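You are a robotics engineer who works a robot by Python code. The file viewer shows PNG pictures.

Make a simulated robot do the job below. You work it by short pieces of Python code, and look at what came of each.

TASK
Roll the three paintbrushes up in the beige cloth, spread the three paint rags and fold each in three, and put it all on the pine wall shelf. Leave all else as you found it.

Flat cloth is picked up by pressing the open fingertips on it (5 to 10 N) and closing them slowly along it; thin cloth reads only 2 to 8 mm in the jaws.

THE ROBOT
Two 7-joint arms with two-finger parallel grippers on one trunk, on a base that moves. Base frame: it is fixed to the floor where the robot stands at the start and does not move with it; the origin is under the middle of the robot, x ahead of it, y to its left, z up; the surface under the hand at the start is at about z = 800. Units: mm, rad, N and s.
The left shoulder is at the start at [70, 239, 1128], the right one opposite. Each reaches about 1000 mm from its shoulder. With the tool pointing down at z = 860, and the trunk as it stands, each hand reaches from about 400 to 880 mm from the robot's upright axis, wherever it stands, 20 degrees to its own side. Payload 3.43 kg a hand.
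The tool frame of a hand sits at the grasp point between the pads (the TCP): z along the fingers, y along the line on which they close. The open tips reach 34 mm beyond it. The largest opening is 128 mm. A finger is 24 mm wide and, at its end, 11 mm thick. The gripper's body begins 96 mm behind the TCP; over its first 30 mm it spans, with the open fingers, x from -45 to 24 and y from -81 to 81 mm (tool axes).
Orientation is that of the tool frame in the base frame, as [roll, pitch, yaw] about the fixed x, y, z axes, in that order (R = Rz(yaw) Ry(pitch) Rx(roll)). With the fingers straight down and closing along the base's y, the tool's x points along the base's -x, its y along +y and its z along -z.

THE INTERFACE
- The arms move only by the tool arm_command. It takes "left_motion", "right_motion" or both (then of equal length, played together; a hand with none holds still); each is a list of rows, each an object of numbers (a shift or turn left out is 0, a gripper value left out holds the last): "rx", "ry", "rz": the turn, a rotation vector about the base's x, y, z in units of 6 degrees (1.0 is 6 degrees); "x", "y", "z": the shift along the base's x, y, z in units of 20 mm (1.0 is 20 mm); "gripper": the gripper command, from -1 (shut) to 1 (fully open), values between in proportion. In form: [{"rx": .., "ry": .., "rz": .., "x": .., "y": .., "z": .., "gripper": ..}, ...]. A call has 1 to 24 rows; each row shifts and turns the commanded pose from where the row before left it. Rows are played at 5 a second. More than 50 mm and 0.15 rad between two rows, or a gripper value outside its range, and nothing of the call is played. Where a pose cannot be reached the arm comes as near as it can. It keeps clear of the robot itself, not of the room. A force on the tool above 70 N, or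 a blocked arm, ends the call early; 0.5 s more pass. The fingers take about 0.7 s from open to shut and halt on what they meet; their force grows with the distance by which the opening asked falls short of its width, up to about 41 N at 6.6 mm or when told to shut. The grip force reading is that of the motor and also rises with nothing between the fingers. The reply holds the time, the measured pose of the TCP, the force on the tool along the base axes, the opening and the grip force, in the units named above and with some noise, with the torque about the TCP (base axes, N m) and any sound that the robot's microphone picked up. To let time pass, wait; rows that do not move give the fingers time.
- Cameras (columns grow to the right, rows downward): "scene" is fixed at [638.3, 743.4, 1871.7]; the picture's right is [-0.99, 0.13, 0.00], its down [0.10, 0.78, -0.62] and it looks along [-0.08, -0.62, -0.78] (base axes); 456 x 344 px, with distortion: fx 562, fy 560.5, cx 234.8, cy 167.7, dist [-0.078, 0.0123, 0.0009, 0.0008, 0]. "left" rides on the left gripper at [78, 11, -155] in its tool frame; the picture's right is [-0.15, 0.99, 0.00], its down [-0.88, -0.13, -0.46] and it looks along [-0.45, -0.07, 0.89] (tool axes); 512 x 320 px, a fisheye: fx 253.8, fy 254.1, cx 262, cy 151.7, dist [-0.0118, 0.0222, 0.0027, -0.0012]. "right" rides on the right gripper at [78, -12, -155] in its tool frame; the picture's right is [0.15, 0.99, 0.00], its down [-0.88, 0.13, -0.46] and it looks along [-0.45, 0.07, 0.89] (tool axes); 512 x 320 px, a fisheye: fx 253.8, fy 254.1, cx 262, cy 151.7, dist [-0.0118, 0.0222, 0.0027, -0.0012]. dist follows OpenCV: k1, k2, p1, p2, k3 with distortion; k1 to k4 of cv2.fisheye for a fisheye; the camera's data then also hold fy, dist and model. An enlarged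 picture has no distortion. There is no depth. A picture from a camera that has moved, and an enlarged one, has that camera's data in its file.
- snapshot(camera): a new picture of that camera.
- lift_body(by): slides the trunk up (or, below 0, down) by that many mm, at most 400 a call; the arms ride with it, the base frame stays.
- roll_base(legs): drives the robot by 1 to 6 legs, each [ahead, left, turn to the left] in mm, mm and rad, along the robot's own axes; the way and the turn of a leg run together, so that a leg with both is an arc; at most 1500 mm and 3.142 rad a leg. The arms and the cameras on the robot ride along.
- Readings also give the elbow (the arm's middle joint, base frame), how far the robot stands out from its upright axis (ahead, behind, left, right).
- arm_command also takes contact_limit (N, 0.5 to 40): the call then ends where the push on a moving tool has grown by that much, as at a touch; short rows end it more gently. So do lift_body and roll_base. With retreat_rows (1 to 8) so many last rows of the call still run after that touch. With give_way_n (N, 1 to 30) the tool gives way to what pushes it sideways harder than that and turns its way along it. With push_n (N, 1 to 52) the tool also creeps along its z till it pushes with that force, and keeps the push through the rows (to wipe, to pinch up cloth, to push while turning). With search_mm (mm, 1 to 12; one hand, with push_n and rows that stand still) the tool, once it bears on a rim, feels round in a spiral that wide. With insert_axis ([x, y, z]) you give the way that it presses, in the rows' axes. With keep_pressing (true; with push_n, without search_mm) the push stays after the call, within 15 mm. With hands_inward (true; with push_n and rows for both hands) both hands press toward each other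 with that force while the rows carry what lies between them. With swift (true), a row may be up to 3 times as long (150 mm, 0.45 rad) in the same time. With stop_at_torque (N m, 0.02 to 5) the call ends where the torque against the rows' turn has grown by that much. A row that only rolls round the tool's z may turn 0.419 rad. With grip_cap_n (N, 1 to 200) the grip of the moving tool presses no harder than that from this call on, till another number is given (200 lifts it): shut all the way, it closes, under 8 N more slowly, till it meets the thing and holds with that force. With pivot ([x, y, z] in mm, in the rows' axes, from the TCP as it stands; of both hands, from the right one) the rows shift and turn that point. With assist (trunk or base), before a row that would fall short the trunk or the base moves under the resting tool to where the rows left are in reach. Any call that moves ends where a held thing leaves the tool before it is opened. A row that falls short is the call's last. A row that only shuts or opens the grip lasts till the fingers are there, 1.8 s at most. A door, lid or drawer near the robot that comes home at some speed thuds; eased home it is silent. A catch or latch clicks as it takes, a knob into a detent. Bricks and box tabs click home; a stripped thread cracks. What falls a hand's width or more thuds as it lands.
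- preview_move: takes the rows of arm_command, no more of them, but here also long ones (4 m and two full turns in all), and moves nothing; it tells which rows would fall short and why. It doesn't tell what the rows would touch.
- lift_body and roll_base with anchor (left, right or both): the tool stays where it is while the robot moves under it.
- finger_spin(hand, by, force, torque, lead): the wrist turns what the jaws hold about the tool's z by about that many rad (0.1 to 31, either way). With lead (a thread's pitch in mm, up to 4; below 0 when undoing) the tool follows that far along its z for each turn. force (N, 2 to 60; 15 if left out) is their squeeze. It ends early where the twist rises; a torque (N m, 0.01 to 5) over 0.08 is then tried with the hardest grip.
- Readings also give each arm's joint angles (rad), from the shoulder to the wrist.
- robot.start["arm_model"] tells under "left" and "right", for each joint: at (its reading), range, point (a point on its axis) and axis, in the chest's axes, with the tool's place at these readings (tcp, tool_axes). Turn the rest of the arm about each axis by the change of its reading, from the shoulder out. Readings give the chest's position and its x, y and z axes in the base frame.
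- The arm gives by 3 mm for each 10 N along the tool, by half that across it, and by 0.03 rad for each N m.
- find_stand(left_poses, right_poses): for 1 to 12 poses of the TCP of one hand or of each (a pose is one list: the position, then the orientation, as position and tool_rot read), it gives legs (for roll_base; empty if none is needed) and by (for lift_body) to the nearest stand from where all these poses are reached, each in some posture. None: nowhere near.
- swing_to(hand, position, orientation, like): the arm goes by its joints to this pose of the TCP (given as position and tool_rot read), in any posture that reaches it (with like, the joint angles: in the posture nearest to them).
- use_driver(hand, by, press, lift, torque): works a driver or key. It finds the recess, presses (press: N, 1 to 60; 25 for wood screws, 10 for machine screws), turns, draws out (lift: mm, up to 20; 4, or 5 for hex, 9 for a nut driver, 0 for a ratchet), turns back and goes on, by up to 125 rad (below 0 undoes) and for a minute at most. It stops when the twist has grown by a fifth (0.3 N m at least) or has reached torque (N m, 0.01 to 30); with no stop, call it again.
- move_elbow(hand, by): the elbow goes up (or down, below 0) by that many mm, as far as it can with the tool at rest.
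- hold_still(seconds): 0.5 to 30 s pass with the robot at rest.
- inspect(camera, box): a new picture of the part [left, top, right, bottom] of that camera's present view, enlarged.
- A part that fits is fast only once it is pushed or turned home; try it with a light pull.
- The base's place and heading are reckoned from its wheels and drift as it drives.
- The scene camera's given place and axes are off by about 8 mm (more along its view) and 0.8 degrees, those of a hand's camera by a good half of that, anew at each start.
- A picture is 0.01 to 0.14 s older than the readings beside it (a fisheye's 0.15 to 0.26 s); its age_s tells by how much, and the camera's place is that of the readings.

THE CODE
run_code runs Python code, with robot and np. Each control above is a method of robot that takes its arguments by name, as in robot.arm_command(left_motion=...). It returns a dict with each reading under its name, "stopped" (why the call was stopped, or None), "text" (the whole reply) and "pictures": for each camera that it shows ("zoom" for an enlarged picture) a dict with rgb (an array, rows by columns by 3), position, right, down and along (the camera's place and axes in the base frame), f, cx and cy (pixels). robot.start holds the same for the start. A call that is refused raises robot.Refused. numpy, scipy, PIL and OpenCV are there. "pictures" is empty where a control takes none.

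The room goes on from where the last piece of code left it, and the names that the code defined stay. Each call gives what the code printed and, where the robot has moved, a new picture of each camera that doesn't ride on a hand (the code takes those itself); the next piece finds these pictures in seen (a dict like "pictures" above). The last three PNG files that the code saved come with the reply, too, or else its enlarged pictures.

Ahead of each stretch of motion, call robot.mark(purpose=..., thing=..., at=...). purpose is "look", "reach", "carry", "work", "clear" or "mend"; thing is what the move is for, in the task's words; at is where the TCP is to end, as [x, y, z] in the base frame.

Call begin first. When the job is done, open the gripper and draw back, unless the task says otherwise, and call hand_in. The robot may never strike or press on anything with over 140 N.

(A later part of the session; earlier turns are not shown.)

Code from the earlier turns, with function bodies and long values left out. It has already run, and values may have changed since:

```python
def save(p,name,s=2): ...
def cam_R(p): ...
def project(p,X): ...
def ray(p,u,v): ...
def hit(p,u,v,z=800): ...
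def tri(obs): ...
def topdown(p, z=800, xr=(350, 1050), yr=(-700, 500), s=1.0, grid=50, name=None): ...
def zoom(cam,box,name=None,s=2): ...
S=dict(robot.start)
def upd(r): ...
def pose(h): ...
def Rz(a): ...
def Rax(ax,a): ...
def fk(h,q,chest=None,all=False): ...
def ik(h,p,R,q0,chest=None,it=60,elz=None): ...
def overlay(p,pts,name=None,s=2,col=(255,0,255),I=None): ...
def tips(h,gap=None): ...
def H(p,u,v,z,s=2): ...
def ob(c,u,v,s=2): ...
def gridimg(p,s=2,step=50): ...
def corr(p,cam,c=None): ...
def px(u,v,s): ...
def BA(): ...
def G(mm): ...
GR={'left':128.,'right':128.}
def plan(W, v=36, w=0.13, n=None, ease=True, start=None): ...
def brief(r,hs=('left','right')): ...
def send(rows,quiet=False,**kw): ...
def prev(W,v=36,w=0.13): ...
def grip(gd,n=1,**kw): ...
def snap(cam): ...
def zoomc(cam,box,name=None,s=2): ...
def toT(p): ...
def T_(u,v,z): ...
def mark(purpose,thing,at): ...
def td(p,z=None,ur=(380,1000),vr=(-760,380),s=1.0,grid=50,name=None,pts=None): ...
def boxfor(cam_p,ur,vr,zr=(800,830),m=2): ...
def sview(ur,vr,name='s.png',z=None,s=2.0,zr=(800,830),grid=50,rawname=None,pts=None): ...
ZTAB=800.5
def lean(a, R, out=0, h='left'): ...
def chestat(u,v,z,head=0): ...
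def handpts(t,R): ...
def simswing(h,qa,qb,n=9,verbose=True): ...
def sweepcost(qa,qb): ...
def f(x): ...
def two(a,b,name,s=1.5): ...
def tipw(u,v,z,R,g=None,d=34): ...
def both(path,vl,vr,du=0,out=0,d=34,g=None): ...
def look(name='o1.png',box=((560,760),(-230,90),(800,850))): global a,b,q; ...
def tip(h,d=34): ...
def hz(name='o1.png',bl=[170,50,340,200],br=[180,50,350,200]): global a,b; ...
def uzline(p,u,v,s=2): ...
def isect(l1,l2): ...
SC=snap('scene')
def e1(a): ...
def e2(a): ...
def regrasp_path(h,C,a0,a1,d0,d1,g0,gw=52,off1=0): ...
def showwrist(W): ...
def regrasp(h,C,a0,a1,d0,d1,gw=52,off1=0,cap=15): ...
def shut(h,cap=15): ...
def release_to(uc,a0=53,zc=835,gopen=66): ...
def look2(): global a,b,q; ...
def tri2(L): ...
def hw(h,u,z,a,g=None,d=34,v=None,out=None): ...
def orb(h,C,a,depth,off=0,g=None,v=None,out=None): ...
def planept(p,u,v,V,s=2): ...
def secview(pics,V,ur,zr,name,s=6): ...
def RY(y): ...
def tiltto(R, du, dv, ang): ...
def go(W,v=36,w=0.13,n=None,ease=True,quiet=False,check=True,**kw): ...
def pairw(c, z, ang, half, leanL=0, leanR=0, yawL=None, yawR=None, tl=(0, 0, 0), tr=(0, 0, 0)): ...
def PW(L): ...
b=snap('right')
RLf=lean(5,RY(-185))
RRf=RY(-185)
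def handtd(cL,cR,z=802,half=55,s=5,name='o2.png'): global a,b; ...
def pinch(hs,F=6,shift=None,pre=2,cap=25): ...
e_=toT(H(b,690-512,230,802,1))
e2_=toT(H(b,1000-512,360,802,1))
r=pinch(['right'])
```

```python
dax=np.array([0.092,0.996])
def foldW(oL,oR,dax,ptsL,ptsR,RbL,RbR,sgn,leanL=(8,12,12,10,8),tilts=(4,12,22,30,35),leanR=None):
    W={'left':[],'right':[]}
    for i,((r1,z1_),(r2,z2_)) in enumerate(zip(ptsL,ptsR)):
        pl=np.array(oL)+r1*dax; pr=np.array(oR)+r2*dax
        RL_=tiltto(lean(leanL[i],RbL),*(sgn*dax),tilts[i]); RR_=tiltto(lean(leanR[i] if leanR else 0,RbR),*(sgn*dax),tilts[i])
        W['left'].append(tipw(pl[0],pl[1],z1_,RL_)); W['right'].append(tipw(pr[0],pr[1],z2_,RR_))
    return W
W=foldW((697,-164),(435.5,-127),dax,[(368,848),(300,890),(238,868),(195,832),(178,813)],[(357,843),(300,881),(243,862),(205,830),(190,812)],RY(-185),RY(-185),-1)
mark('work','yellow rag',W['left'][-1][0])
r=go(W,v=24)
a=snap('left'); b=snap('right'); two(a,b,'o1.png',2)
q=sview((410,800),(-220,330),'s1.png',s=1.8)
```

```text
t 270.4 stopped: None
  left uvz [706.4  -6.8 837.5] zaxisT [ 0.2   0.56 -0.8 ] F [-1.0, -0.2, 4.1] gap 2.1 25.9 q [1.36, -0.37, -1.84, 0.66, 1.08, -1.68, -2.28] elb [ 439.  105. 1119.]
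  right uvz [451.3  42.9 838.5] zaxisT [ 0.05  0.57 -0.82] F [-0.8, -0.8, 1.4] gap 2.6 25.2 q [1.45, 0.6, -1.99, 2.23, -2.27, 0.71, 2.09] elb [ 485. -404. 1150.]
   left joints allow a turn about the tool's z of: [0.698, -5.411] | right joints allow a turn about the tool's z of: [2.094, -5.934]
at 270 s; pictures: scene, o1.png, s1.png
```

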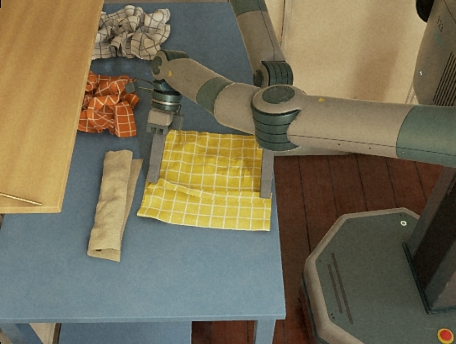

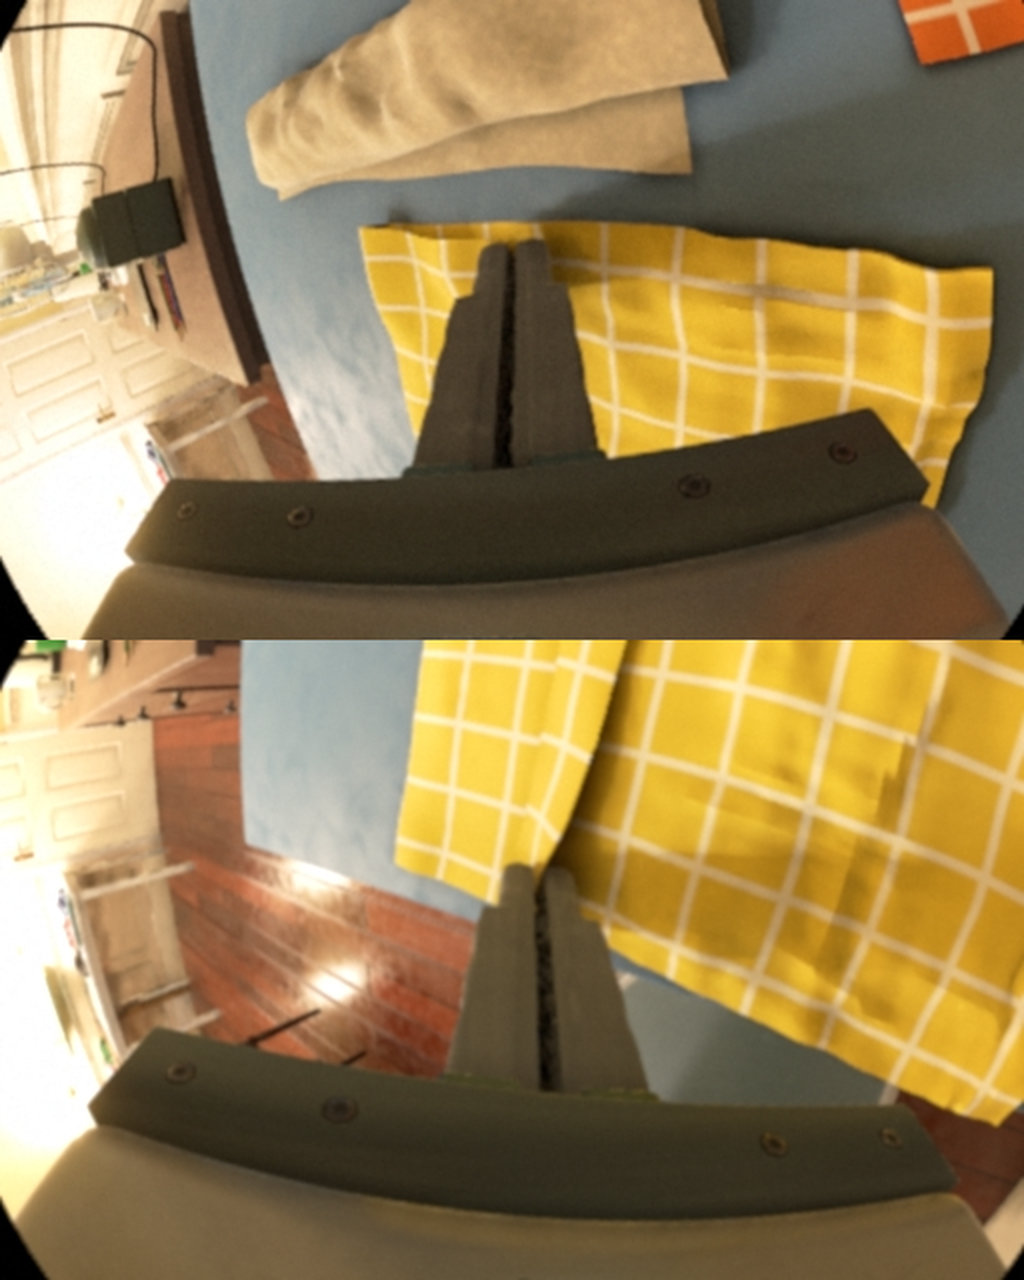

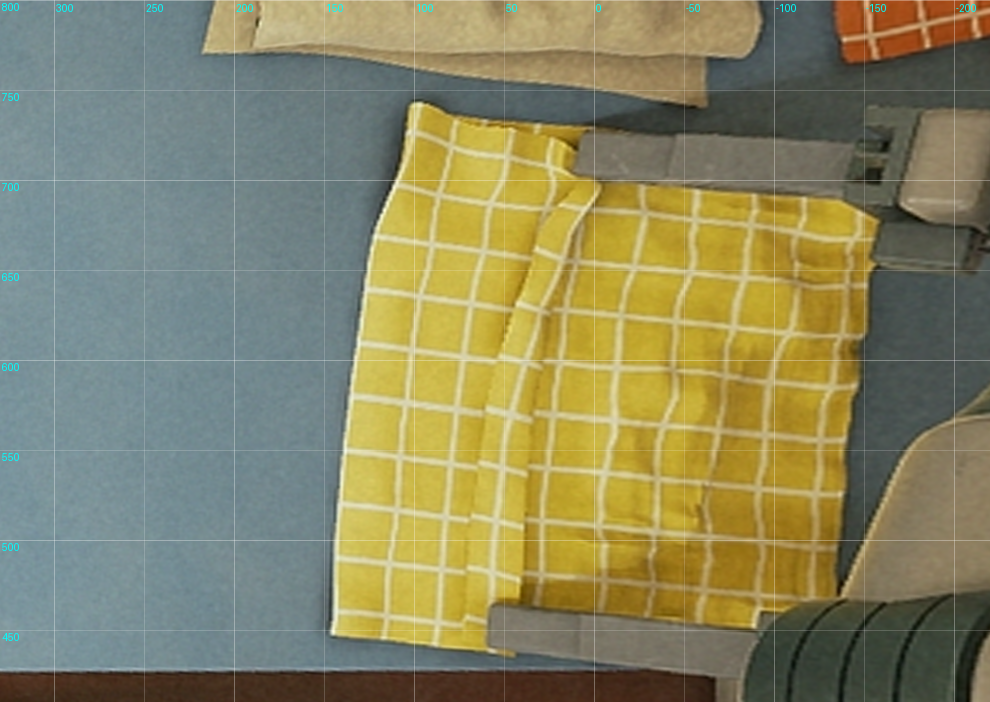

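```python
tl=tip('left'); tr=tip('right')
def P3(t,d,z): return (t[0]+d*dax[0],t[1]+d*dax[1],z)
W={'left':[tipw(*P3(tl,2,814),tiltto(lean(8,RY(-185)),*(-dax),22),22),tipw(*P3(tl,-12,809),tiltto(lean(7,RY(-185)),*(-dax),6),26),tipw(*P3(tl,-38,809),lean(6,RY(-185)),26)],
   'right':[tipw(*P3(tr,2,813),tiltto(RY(-185),*(-dax),22),22),tipw(*P3(tr,-14,807),tiltto(RY(-185),*(-dax),6),26),tipw(*P3(tr,-48,807),RY(-185),26)]}
GR['left']=GR['right']=14
rows,_=plan(W,v=12,w=0.13)
for h in rows: rows[h]=[dict(z=0.05,gripper=G(14))]+rows[h]
r=send(rows,grip_cap_n=200)
a=snap('left'); b=snap('right'); two(a,b,'o1.png',2)
q=sview((410,800),(-220,330),'s1.png',s=1.8)
```

```text
t 272.7 stopped: None
  left uvz [705.3 -24.5 843.1] zaxisT [ 0.1  0.  -1. ] F [-0.2, 0.7, 0.2] gap 26.0 0.0 q [1.35, -0.06, -1.55, 1.02, 1.28, -1.43, -2.25] elb [ 462.  233. 1116.]
  right uvz [449.3  14.5 842.1] zaxisT [ 0.  0. -1.] F [0.5, 0.3, 0.9] gap 26.3 0.1 q [1.69, 0.28, -2.1, 2.1, -1.74, 1.09, 2.04] elb [ 523. -272. 1242.]
   left joints allow a turn about the tool's z of: [0.698, -5.411] | right joints allow a turn about the tool's z of: [1.047, -5.061]
at 273 s; pictures: scene, o1.png, s1.png
```

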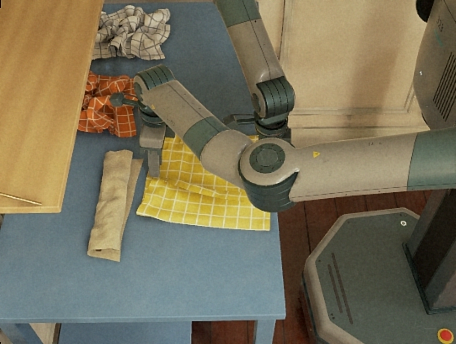

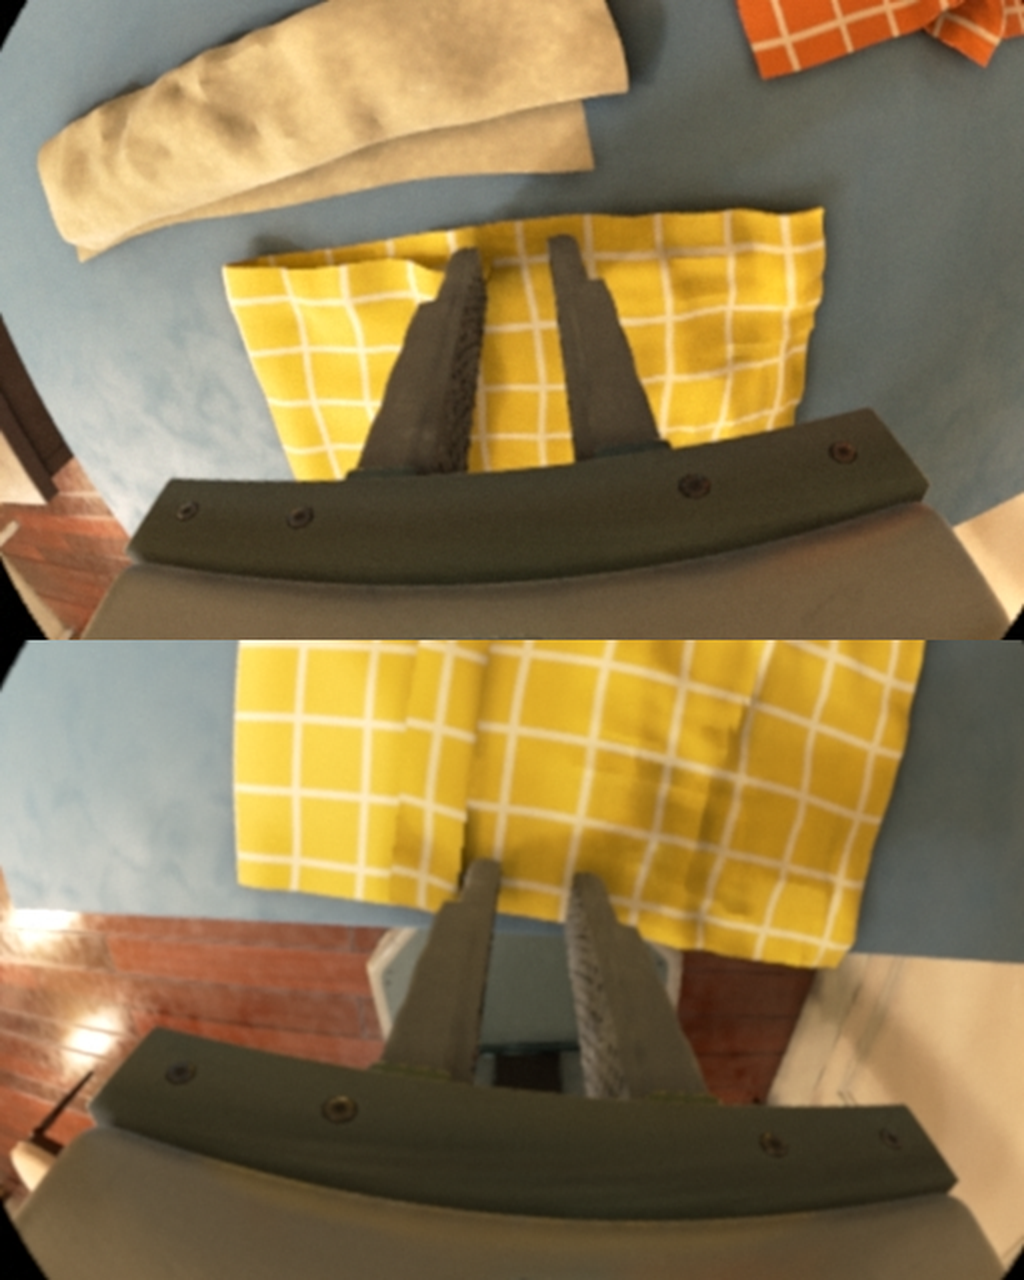

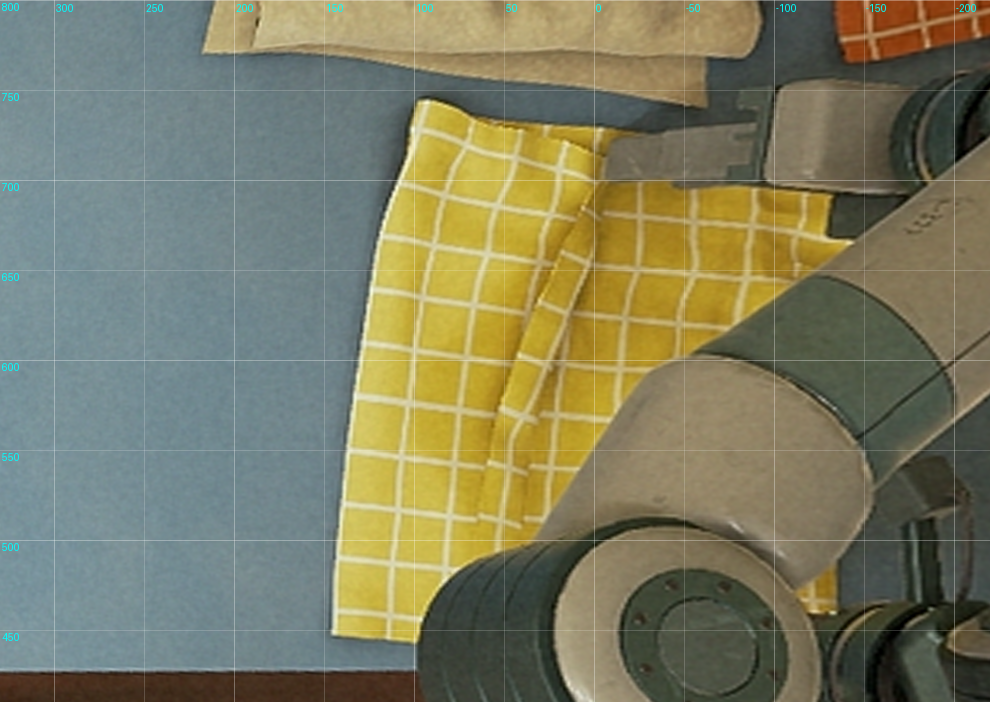

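```python
zb=zoomc('right',[160,40,280,150],'o1.png')
q=zoomc('scene',boxfor(SC,(500,720),(-30,100)),'s1.png')
print([toT(H(zb,u,v,804)).round() for u,v in [(300,850),(600,850)]])
td(zb,804,(425,545),(-10,110),7,10,'o2.png')
```

```text
[array([440.,  79., 804.]), array([442.,  47., 804.])]
at 273 s; pictures: o1.png, s1.png, o2.png
```

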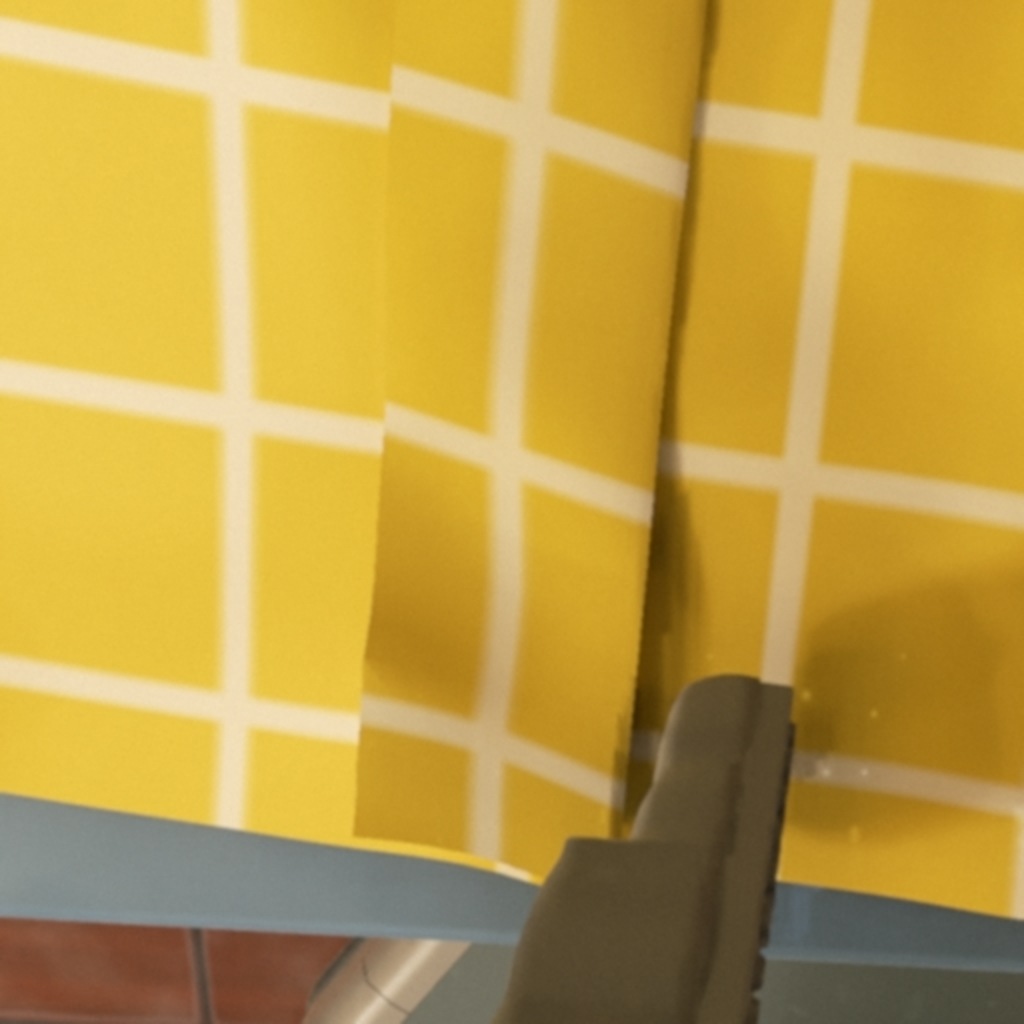

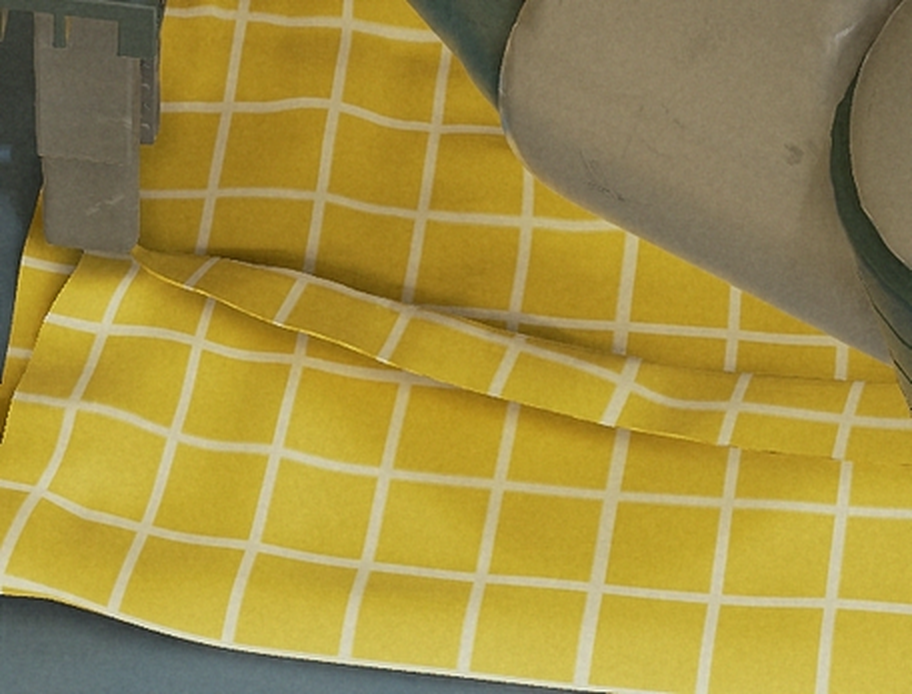

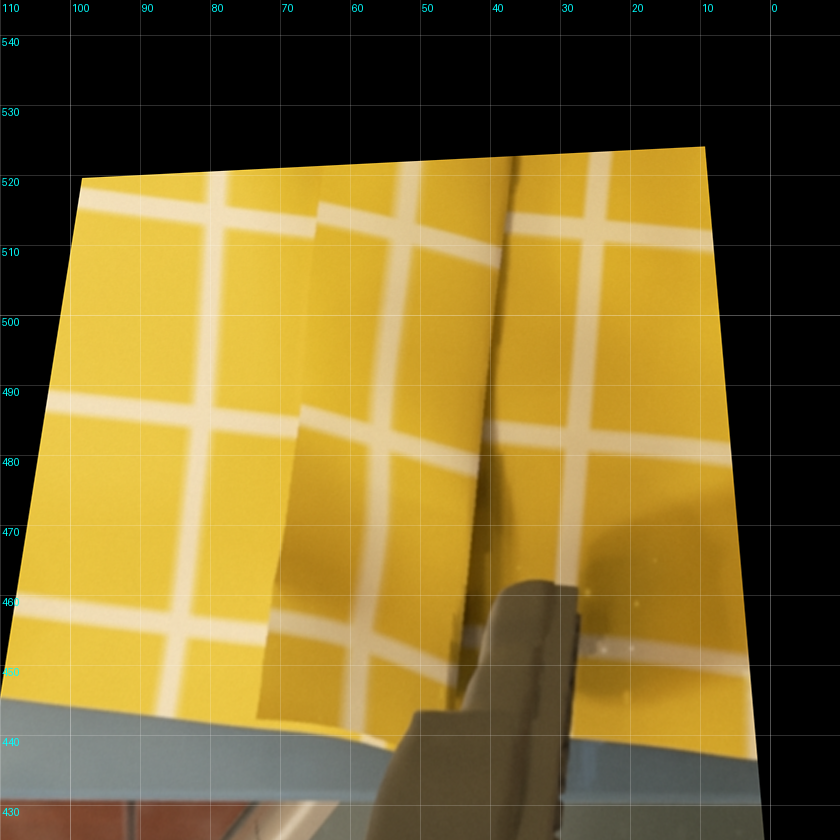

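```python
Rv=RY(-188)
mark('mend','yellow rag',T_(590,12,838))
W={'left':[tipw(700,-22,828,lean(4,Rv),22),tipw(630,55,830,Rv,14),tipw(606,74,814,Rv,14),tipw(605,73,804.6,Rv,14)],
   'right':[tipw(447,12,826,RY(-185),26),tipw(440,-40,835,RY(-185),28),tipw(438,-85,835,RY(-185),28),tipw(438,-100,835,RY(-185),28)]}
r=go(W,v=24,quiet=True)
r=go({'left':[tipw(594,8,804.6,Rv,14)]},v=12)
za=zoomc('left',[130,40,390,240],'o1.png')
q=sview((410,800),(-220,330),'s1.png',s=1.8)
```

```text
t 278.6 stopped: None
  left uvz [594.    8.1 838.9] zaxisT [ 0.  0. -1.] F [0.3, 0.2, 0.2] gap 12.0 0.1 q [1.31, 0.13, -1.55, 1.48, 1.3, -1.53, -2.04] elb [ 451.  316. 1099.]
   left joints allow a turn about the tool's z of: [0.873, -5.236]
at 279 s; pictures: scene, o1.png, s1.png
```

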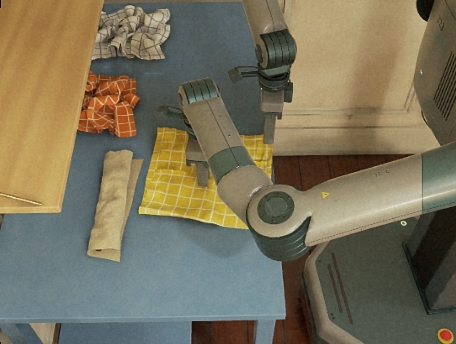

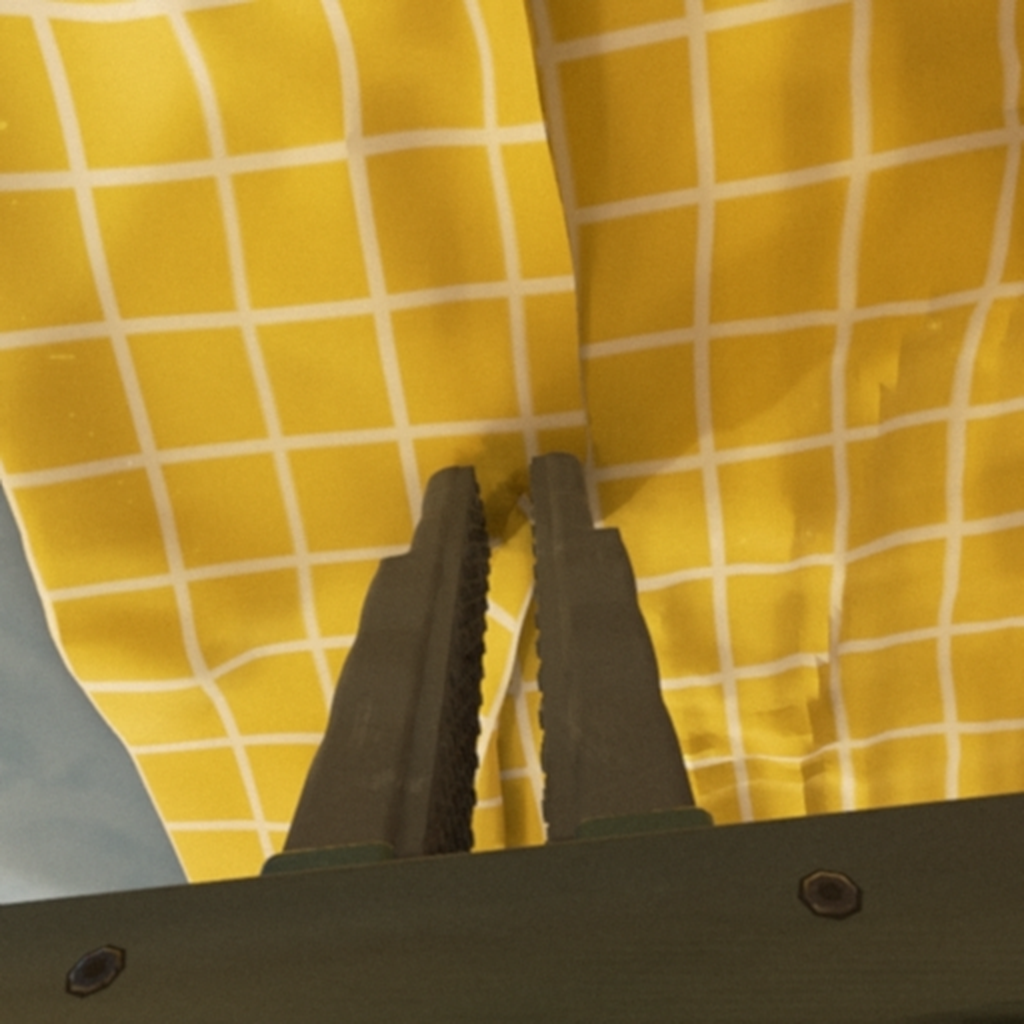

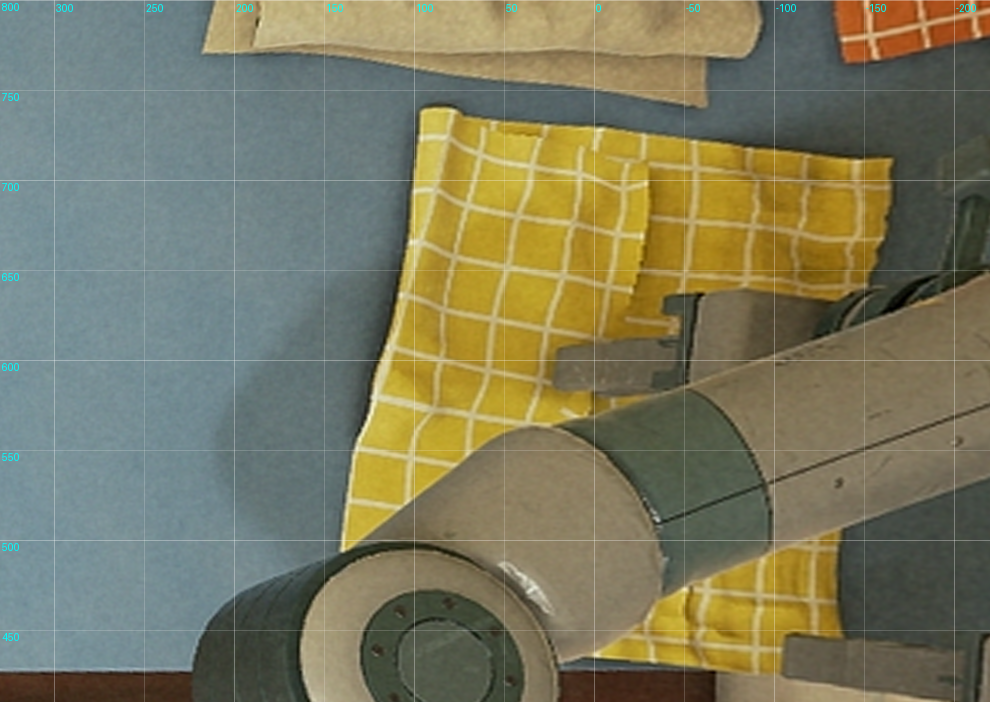

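```python
r=go({'left':[tipw(592,6,822,Rv,14),tipw(550,60,835,Rv,14),tipw(520,92,826,Rv,14)]},v=24)
za=zoomc('left',[200,60,440,260],'o1.png'); zb=zoomc('right',[60,0,300,200],'o2.png')
td(za,805,(425,625),(-40,160),5,10,'o3.png')
```

```text
t 280.6 stopped: None
  left uvz [520.2  92.4 860.1] zaxisT [-0.01 -0.01 -1.  ] F [0.6, 0.0, 0.5] gap 15.1 0.1 q [1.3, 0.38, -1.53, 1.88, 1.31, -1.58, -1.91] elb [ 421.  418. 1102.]
   left joints allow a turn about the tool's z of: [1.047, -5.061]
at 281 s; pictures: scene, o1.png, o2.png, o3.png
```

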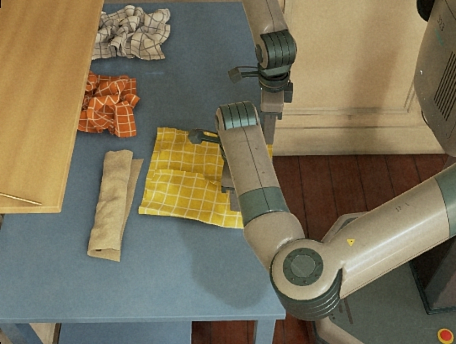

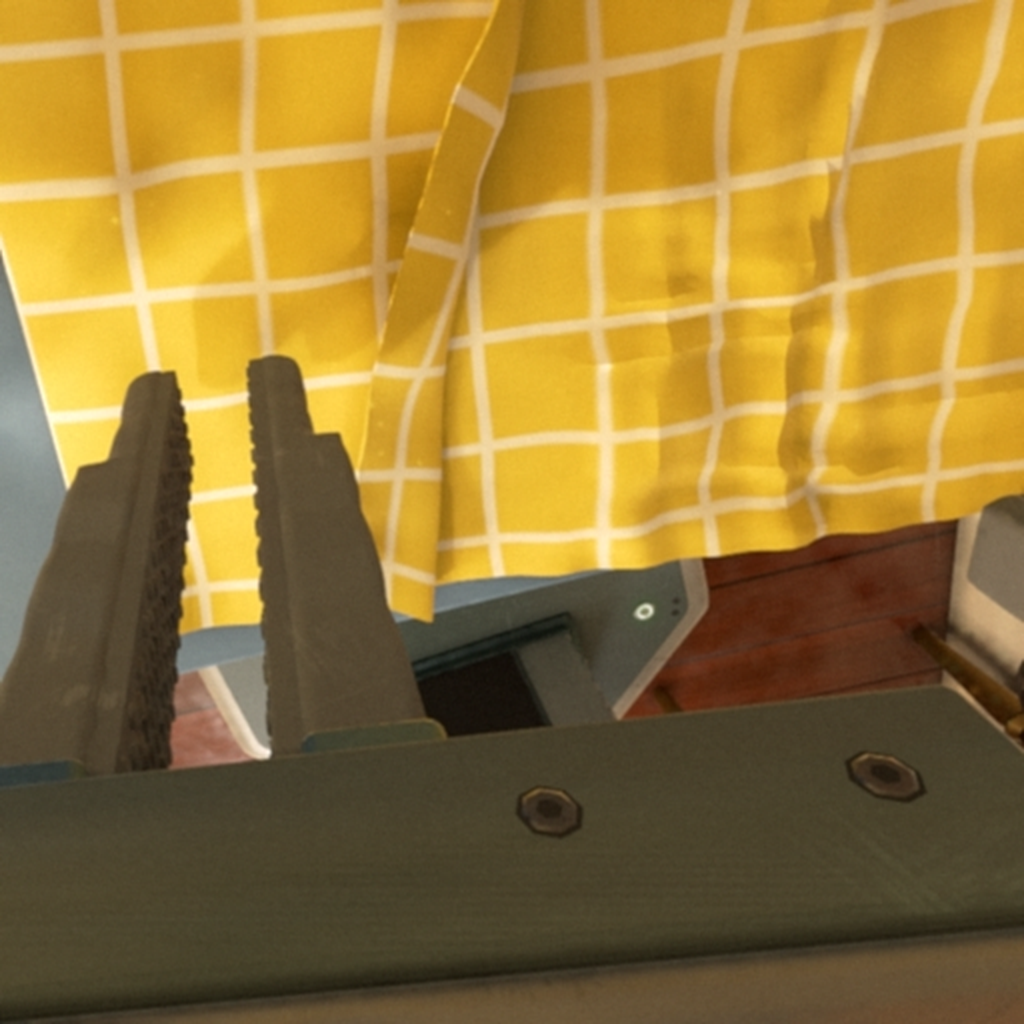

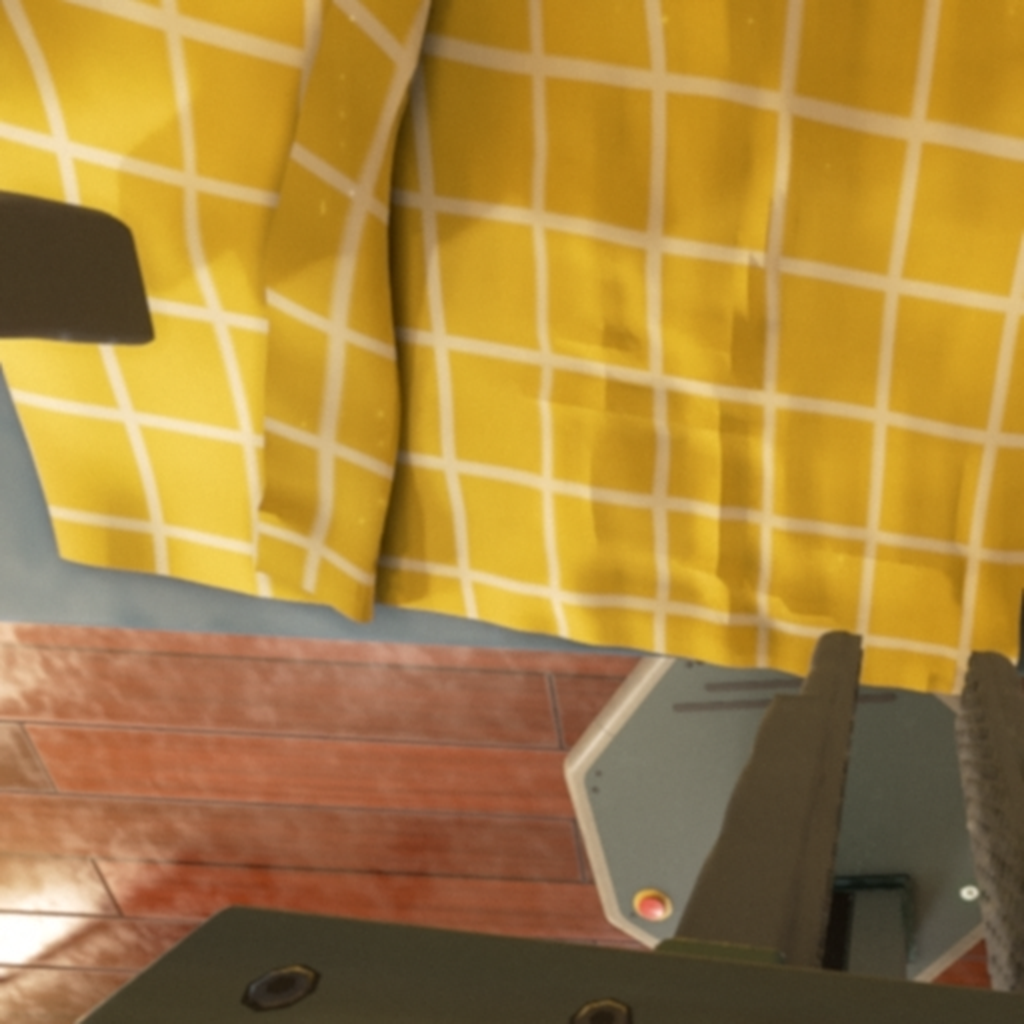

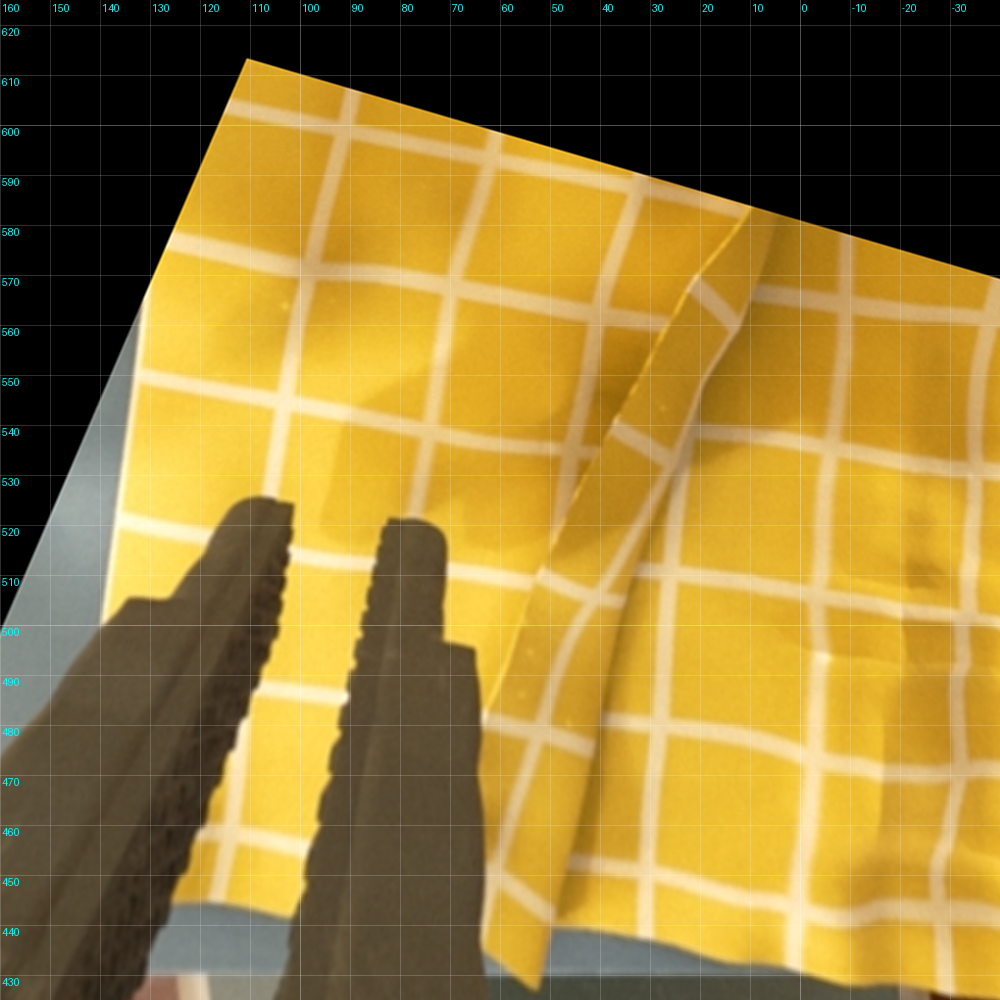

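```python
r=go({'left':[tipw(497,90,812,Rv,14),tipw(494,80,805.5,Rv,14),tipw(486,30,805.8,Rv,14),tipw(484,22,812,Rv,14),tipw(490,10,835,Rv,14)]},v=14)
za=zoomc('left',[100,20,400,260],'o1.png')
q=sview((410,800),(-220,330),'s1.png',s=1.8)
```

```text
t 283.3 stopped: None
  left uvz [489.8  14.1 865.3] zaxisT [ 0.01 -0.02 -1.  ] F [1.2, 14.3, -8.9] gap 15.1 0.1 q [1.3, 0.22, -1.54, 1.89, 1.3, -1.6, -1.74] elb [ 442.  355. 1095.]
   left joints allow a turn about the tool's z of: [1.222, -4.189]
at 283 s; pictures: scene, o1.png, s1.png
```

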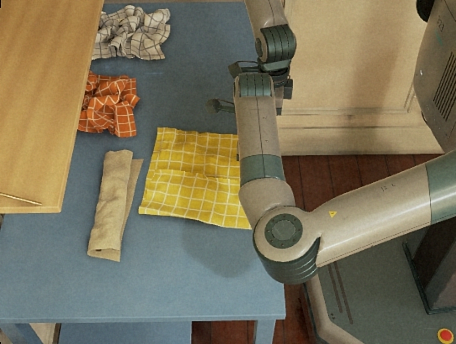

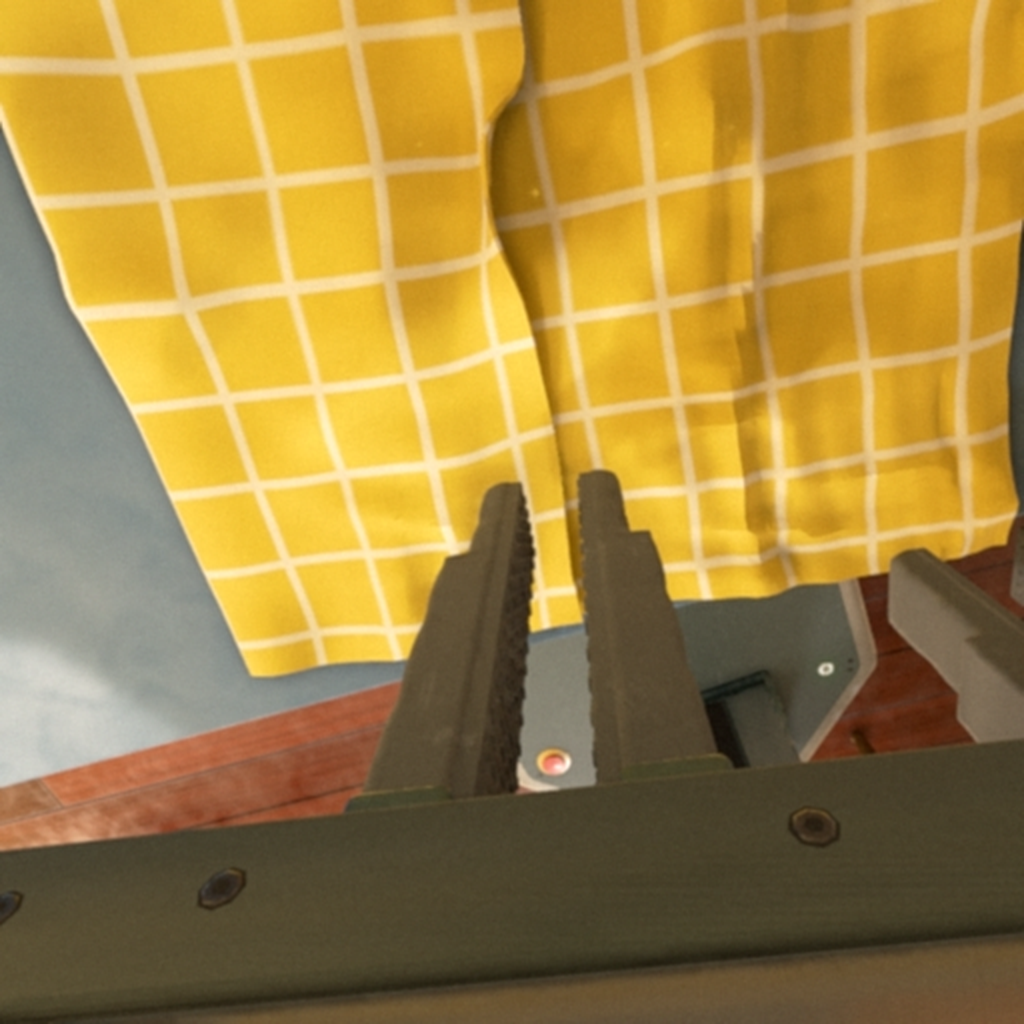

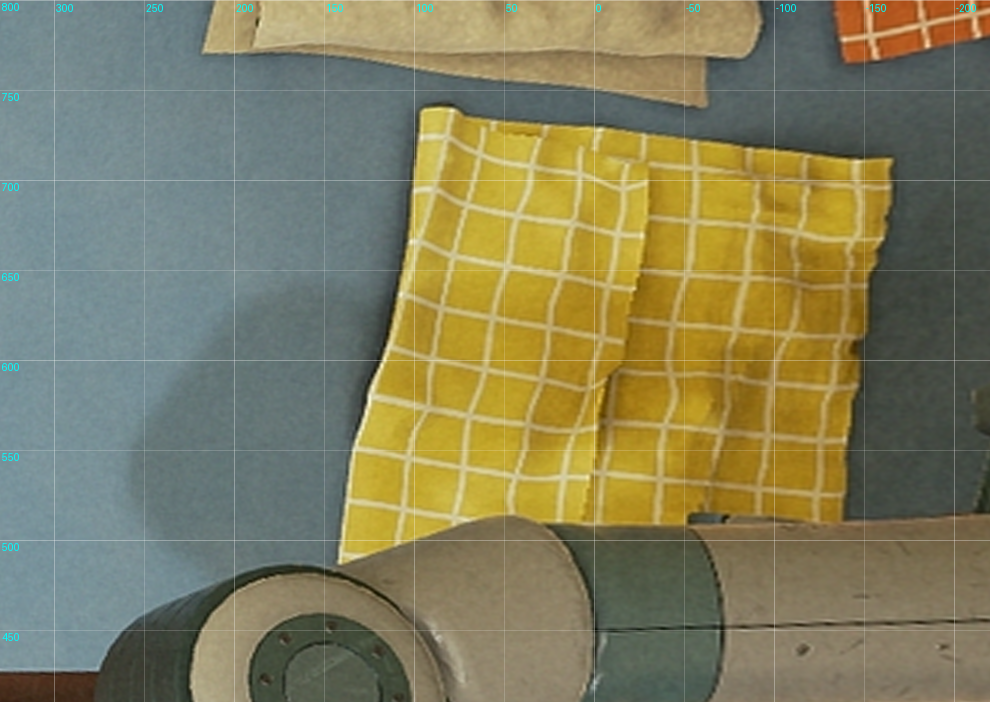

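```python
def handspheres(gap):
    P_=[];R_=[]
    for y in np.linspace(-66,66,7):
        for x in (-28,7):
            for z in (-113,-143): P_.append((x,y,z)); R_.append(19)
    for z in (-180,-210): P_.append((0,0,z)); R_.append(42)
    P_.append((0,0,-238)); R_.append(60)
    P_.append((82,0,-162)); R_.append(32); P_.append((55,0,-185)); R_.append(18)
    for sy in (-1,1):
        for z in (22,0,-25,-50,-75): P_.append((0,sy*(gap/2+7),z)); R_.append(12)
    return np.array(P_,float),np.array(R_,float)
SH_U,SH_Z0,SH_Z1=828,1066,1086
def clear(traj):
    N=len(list(traj.values())[0][0]); res=dict(hands=(1e9,0),shelf=(1e9,0),table=(1e9,0),wall=(1e9,0))
    for i in range(N):
        X={}
        for h in ('left','right'):
            if h in traj: p,R,g=traj[h][0][i],traj[h][1][i],traj[h][2][i]
            else: (p,R),g=pose(h),S[h+'_finger_gap']
            P_,R_=handspheres(g); X[h]=(toT(p+R.apply(P_)),R_)
            if h in traj:
                Q=X[h][0][:-10]; r_=R_[:-10]
                d=np.hypot(np.maximum(SH_U-Q[:,0],0),np.maximum(np.maximum(SH_Z0-Q[:,2],Q[:,2]-SH_Z1),0))-r_
                res['shelf']=min(res['shelf'],(round(float(d.min())),i))
                d=np.hypot(np.maximum(428-Q[:,0],0),np.maximum(Q[:,2]-ZTAB,0))-r_
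                res['table']=min(res['table'],(round(float(d.min())),i))
                res['wall']=min(res['wall'],(round(float((Q[:,1]+712-r_).min())),i))
        D=np.linalg.norm(X['left'][0][:,None]-X['right'][0][None],axis=2)-X['left'][1][:,None]-X['right'][1][None]
        if i>0: res['hands']=min(res['hands'],(round(float(D.min())),i))
    return res
_go=go
def go(W,v=36,w=0.13,n=None,ease=True,quiet=False,check=True,minc=6,**kw):
    rows,traj=plan(W,v,w,n,ease); c=clear(traj)
    if not quiet: print('clearance',c)
    if min(x[0] for x in c.values())<minc: raise RuntimeError('not moved, clearance '+str(c))
    return _go(W,v,w,n,ease,quiet,check,**kw)
RLf=lean(5,RY(-186)); RRf=RY(-186)
r=go({'left':[tipw(520,40,838,Rv,20),tipw(625,20,845,lean(3,Rv),26),tipw(694,-135,835,RLf,30)]},v=30,minc=-30)
brief(r,['right'])
handtd((695,-150),(445,-120))
```

```text
clearance {'hands': (-24, 1), 'shelf': (43, 13), 'table': (157, 0), 'wall': (492, 13)}
t 286.4 stopped: None
  left uvz [ 691.9 -140.2  872.6] zaxisT [ 0.08  0.03 -1.  ] F [-0.6, 0.4, 0.5] gap 29.1 0.0 q [1.38, -0.37, -1.5, 0.68, 1.26, -1.49, -2.3] elb [ 442.  105. 1137.]
   left joints allow a turn about the tool's z of: [0.698, -5.236]
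t 286.4 stopped: None
  right uvz [437.7 -99.4 868.7] zaxisT [-0. -0. -1.] F [0.4, 0.1, 0.9] gap 26.3 0.0 q [1.78, 0.55, -2.18, 2.32, -1.79, 1.09, 1.96] elb [ 491. -388. 1270.]
   left joints allow a turn about the tool's z of: [0.698, -5.236]
at 286 s; pictures: scene, o2.png
```

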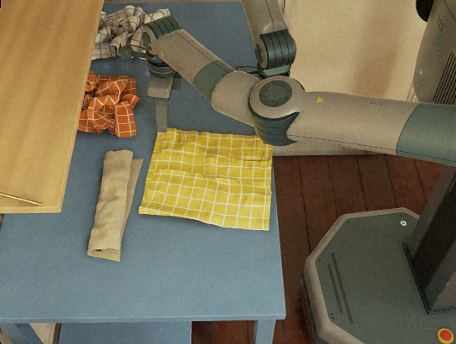

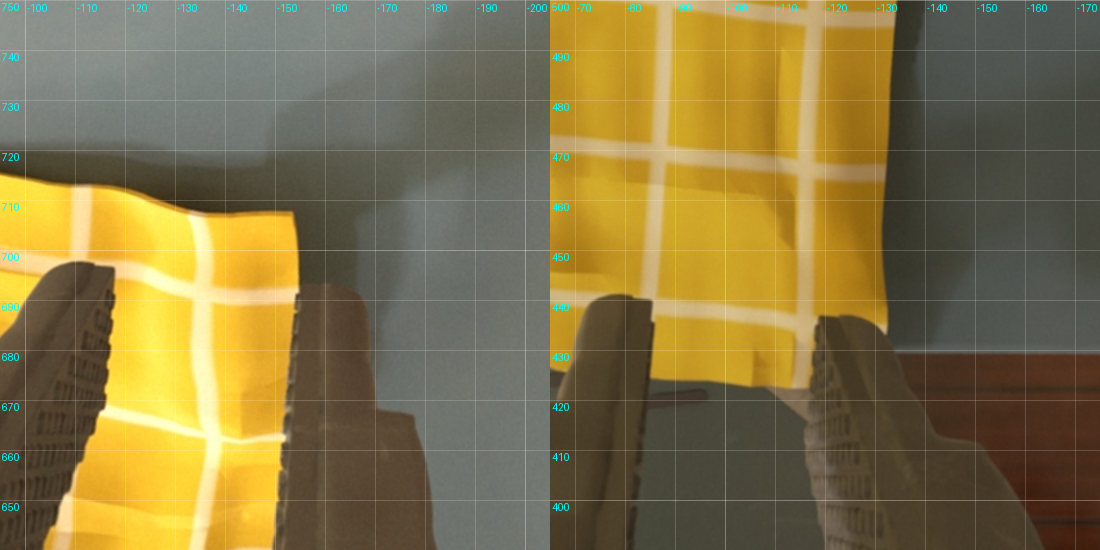

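```python
print(toT(tip('left')),toT(tip('right')))
print({k:(v if not isinstance(v,(dict,)) else list(v.keys())) for k,v in S.items() if k not in('text','pictures')})
```

```text
[705.89 -60.34 838.72] [446.06 -49.61 834.7 ]
{'stopped': None, 'clock': 286.4, 'left_position': [671.8, -217.0, 872.6], 'left_tool_rot': [-3.107, -0.077, -0.213], 'left_wrist_force': [-0.6, 0.4, 0.5], 'left_moment': [-0.08, -0.11, -0.02], 'left_finger_gap': 29.1, 'left_finger_force': 0.0, 'left_joint angles': [1.377, -0.368, -1.501, 0.677, 1.264, -1.487, -2.302], 'left_elbow': [451.0, 55.0, 1137.0], 'right_position': [423.8, -147.9, 868.7], 'right_tool_rot': [3.14, 0.002, -0.201], 'right_wrist_force': [0.4, 0.1, 0.9], 'right_moment': [-0.02, 0.07, 0.0], 'right_finger_gap': 26.3, 'right_finger_force': 0.0, 'right_joint angles': [1.78, 0.553, -2.178, 2.318, -1.789, 1.091, 1.965], 'right_elbow': [444.0, -441.0, 1270.0], 'trunk travel left (down, up)': [-689.0, 251.0], 'robot x, y, heading': [-1.9, 2.5, 0.001], 'stands out': [750.0, 300.0, 320.0, 530.0], 'chest position': [5.4, -1.9, 1208.8], 'chest axes': [[1.0, 0.0001, -0.0045], [-0.0001, 1.0, 0.0016], [0.0045, -0.0016, 1.0]], 'arm_model': ['left', 'right'], "left joints allow a turn about the tool's z of": [0.698, -5.236], 'stopped in row 5 (left hand)': "the force on the tool changed by as much as was asked; the commanded pose now lies on the row's line, as far along as the tool got", 'left_mean force': [-1.58, -0.12, 6.5], 'right_mean force': [0.7, 0.05, 5.4], 'stopped in row 4 (left hand)': "the force on the tool changed by as much as was asked; the commanded pose now lies on the row's line, as far along as the tool got", "right joints allow a turn about the tool's z of": [1.047, -5.061], 'right hand out of reach, approached as far as the arm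 can': 'row 2 (row 2: joint 5 at its end (1 is at the shoulder); short by 3.0 mm and 0.017 rad)', 'left hand out of reach, approached as far as the arm can': 'row 7 (row 7: joint 2 at its end (1 is at the shoulder); short by 19.0 mm and 0.0 rad)'}
at 286 s; pictures: none, as the robot has not moved
```

```python
from PIL import Image
p=snap('scene'); Image.fromarray(p['rgb']).resize((1368,1032),Image.LANCZOS).save('a.png')
sview((380,1050),(-720,360),'s.png',s=1.2)
two(snap('left'),snap('right'),'b.png',1.5)
```

```text
at 286 s; pictures: a.png, s.png, b.png
```

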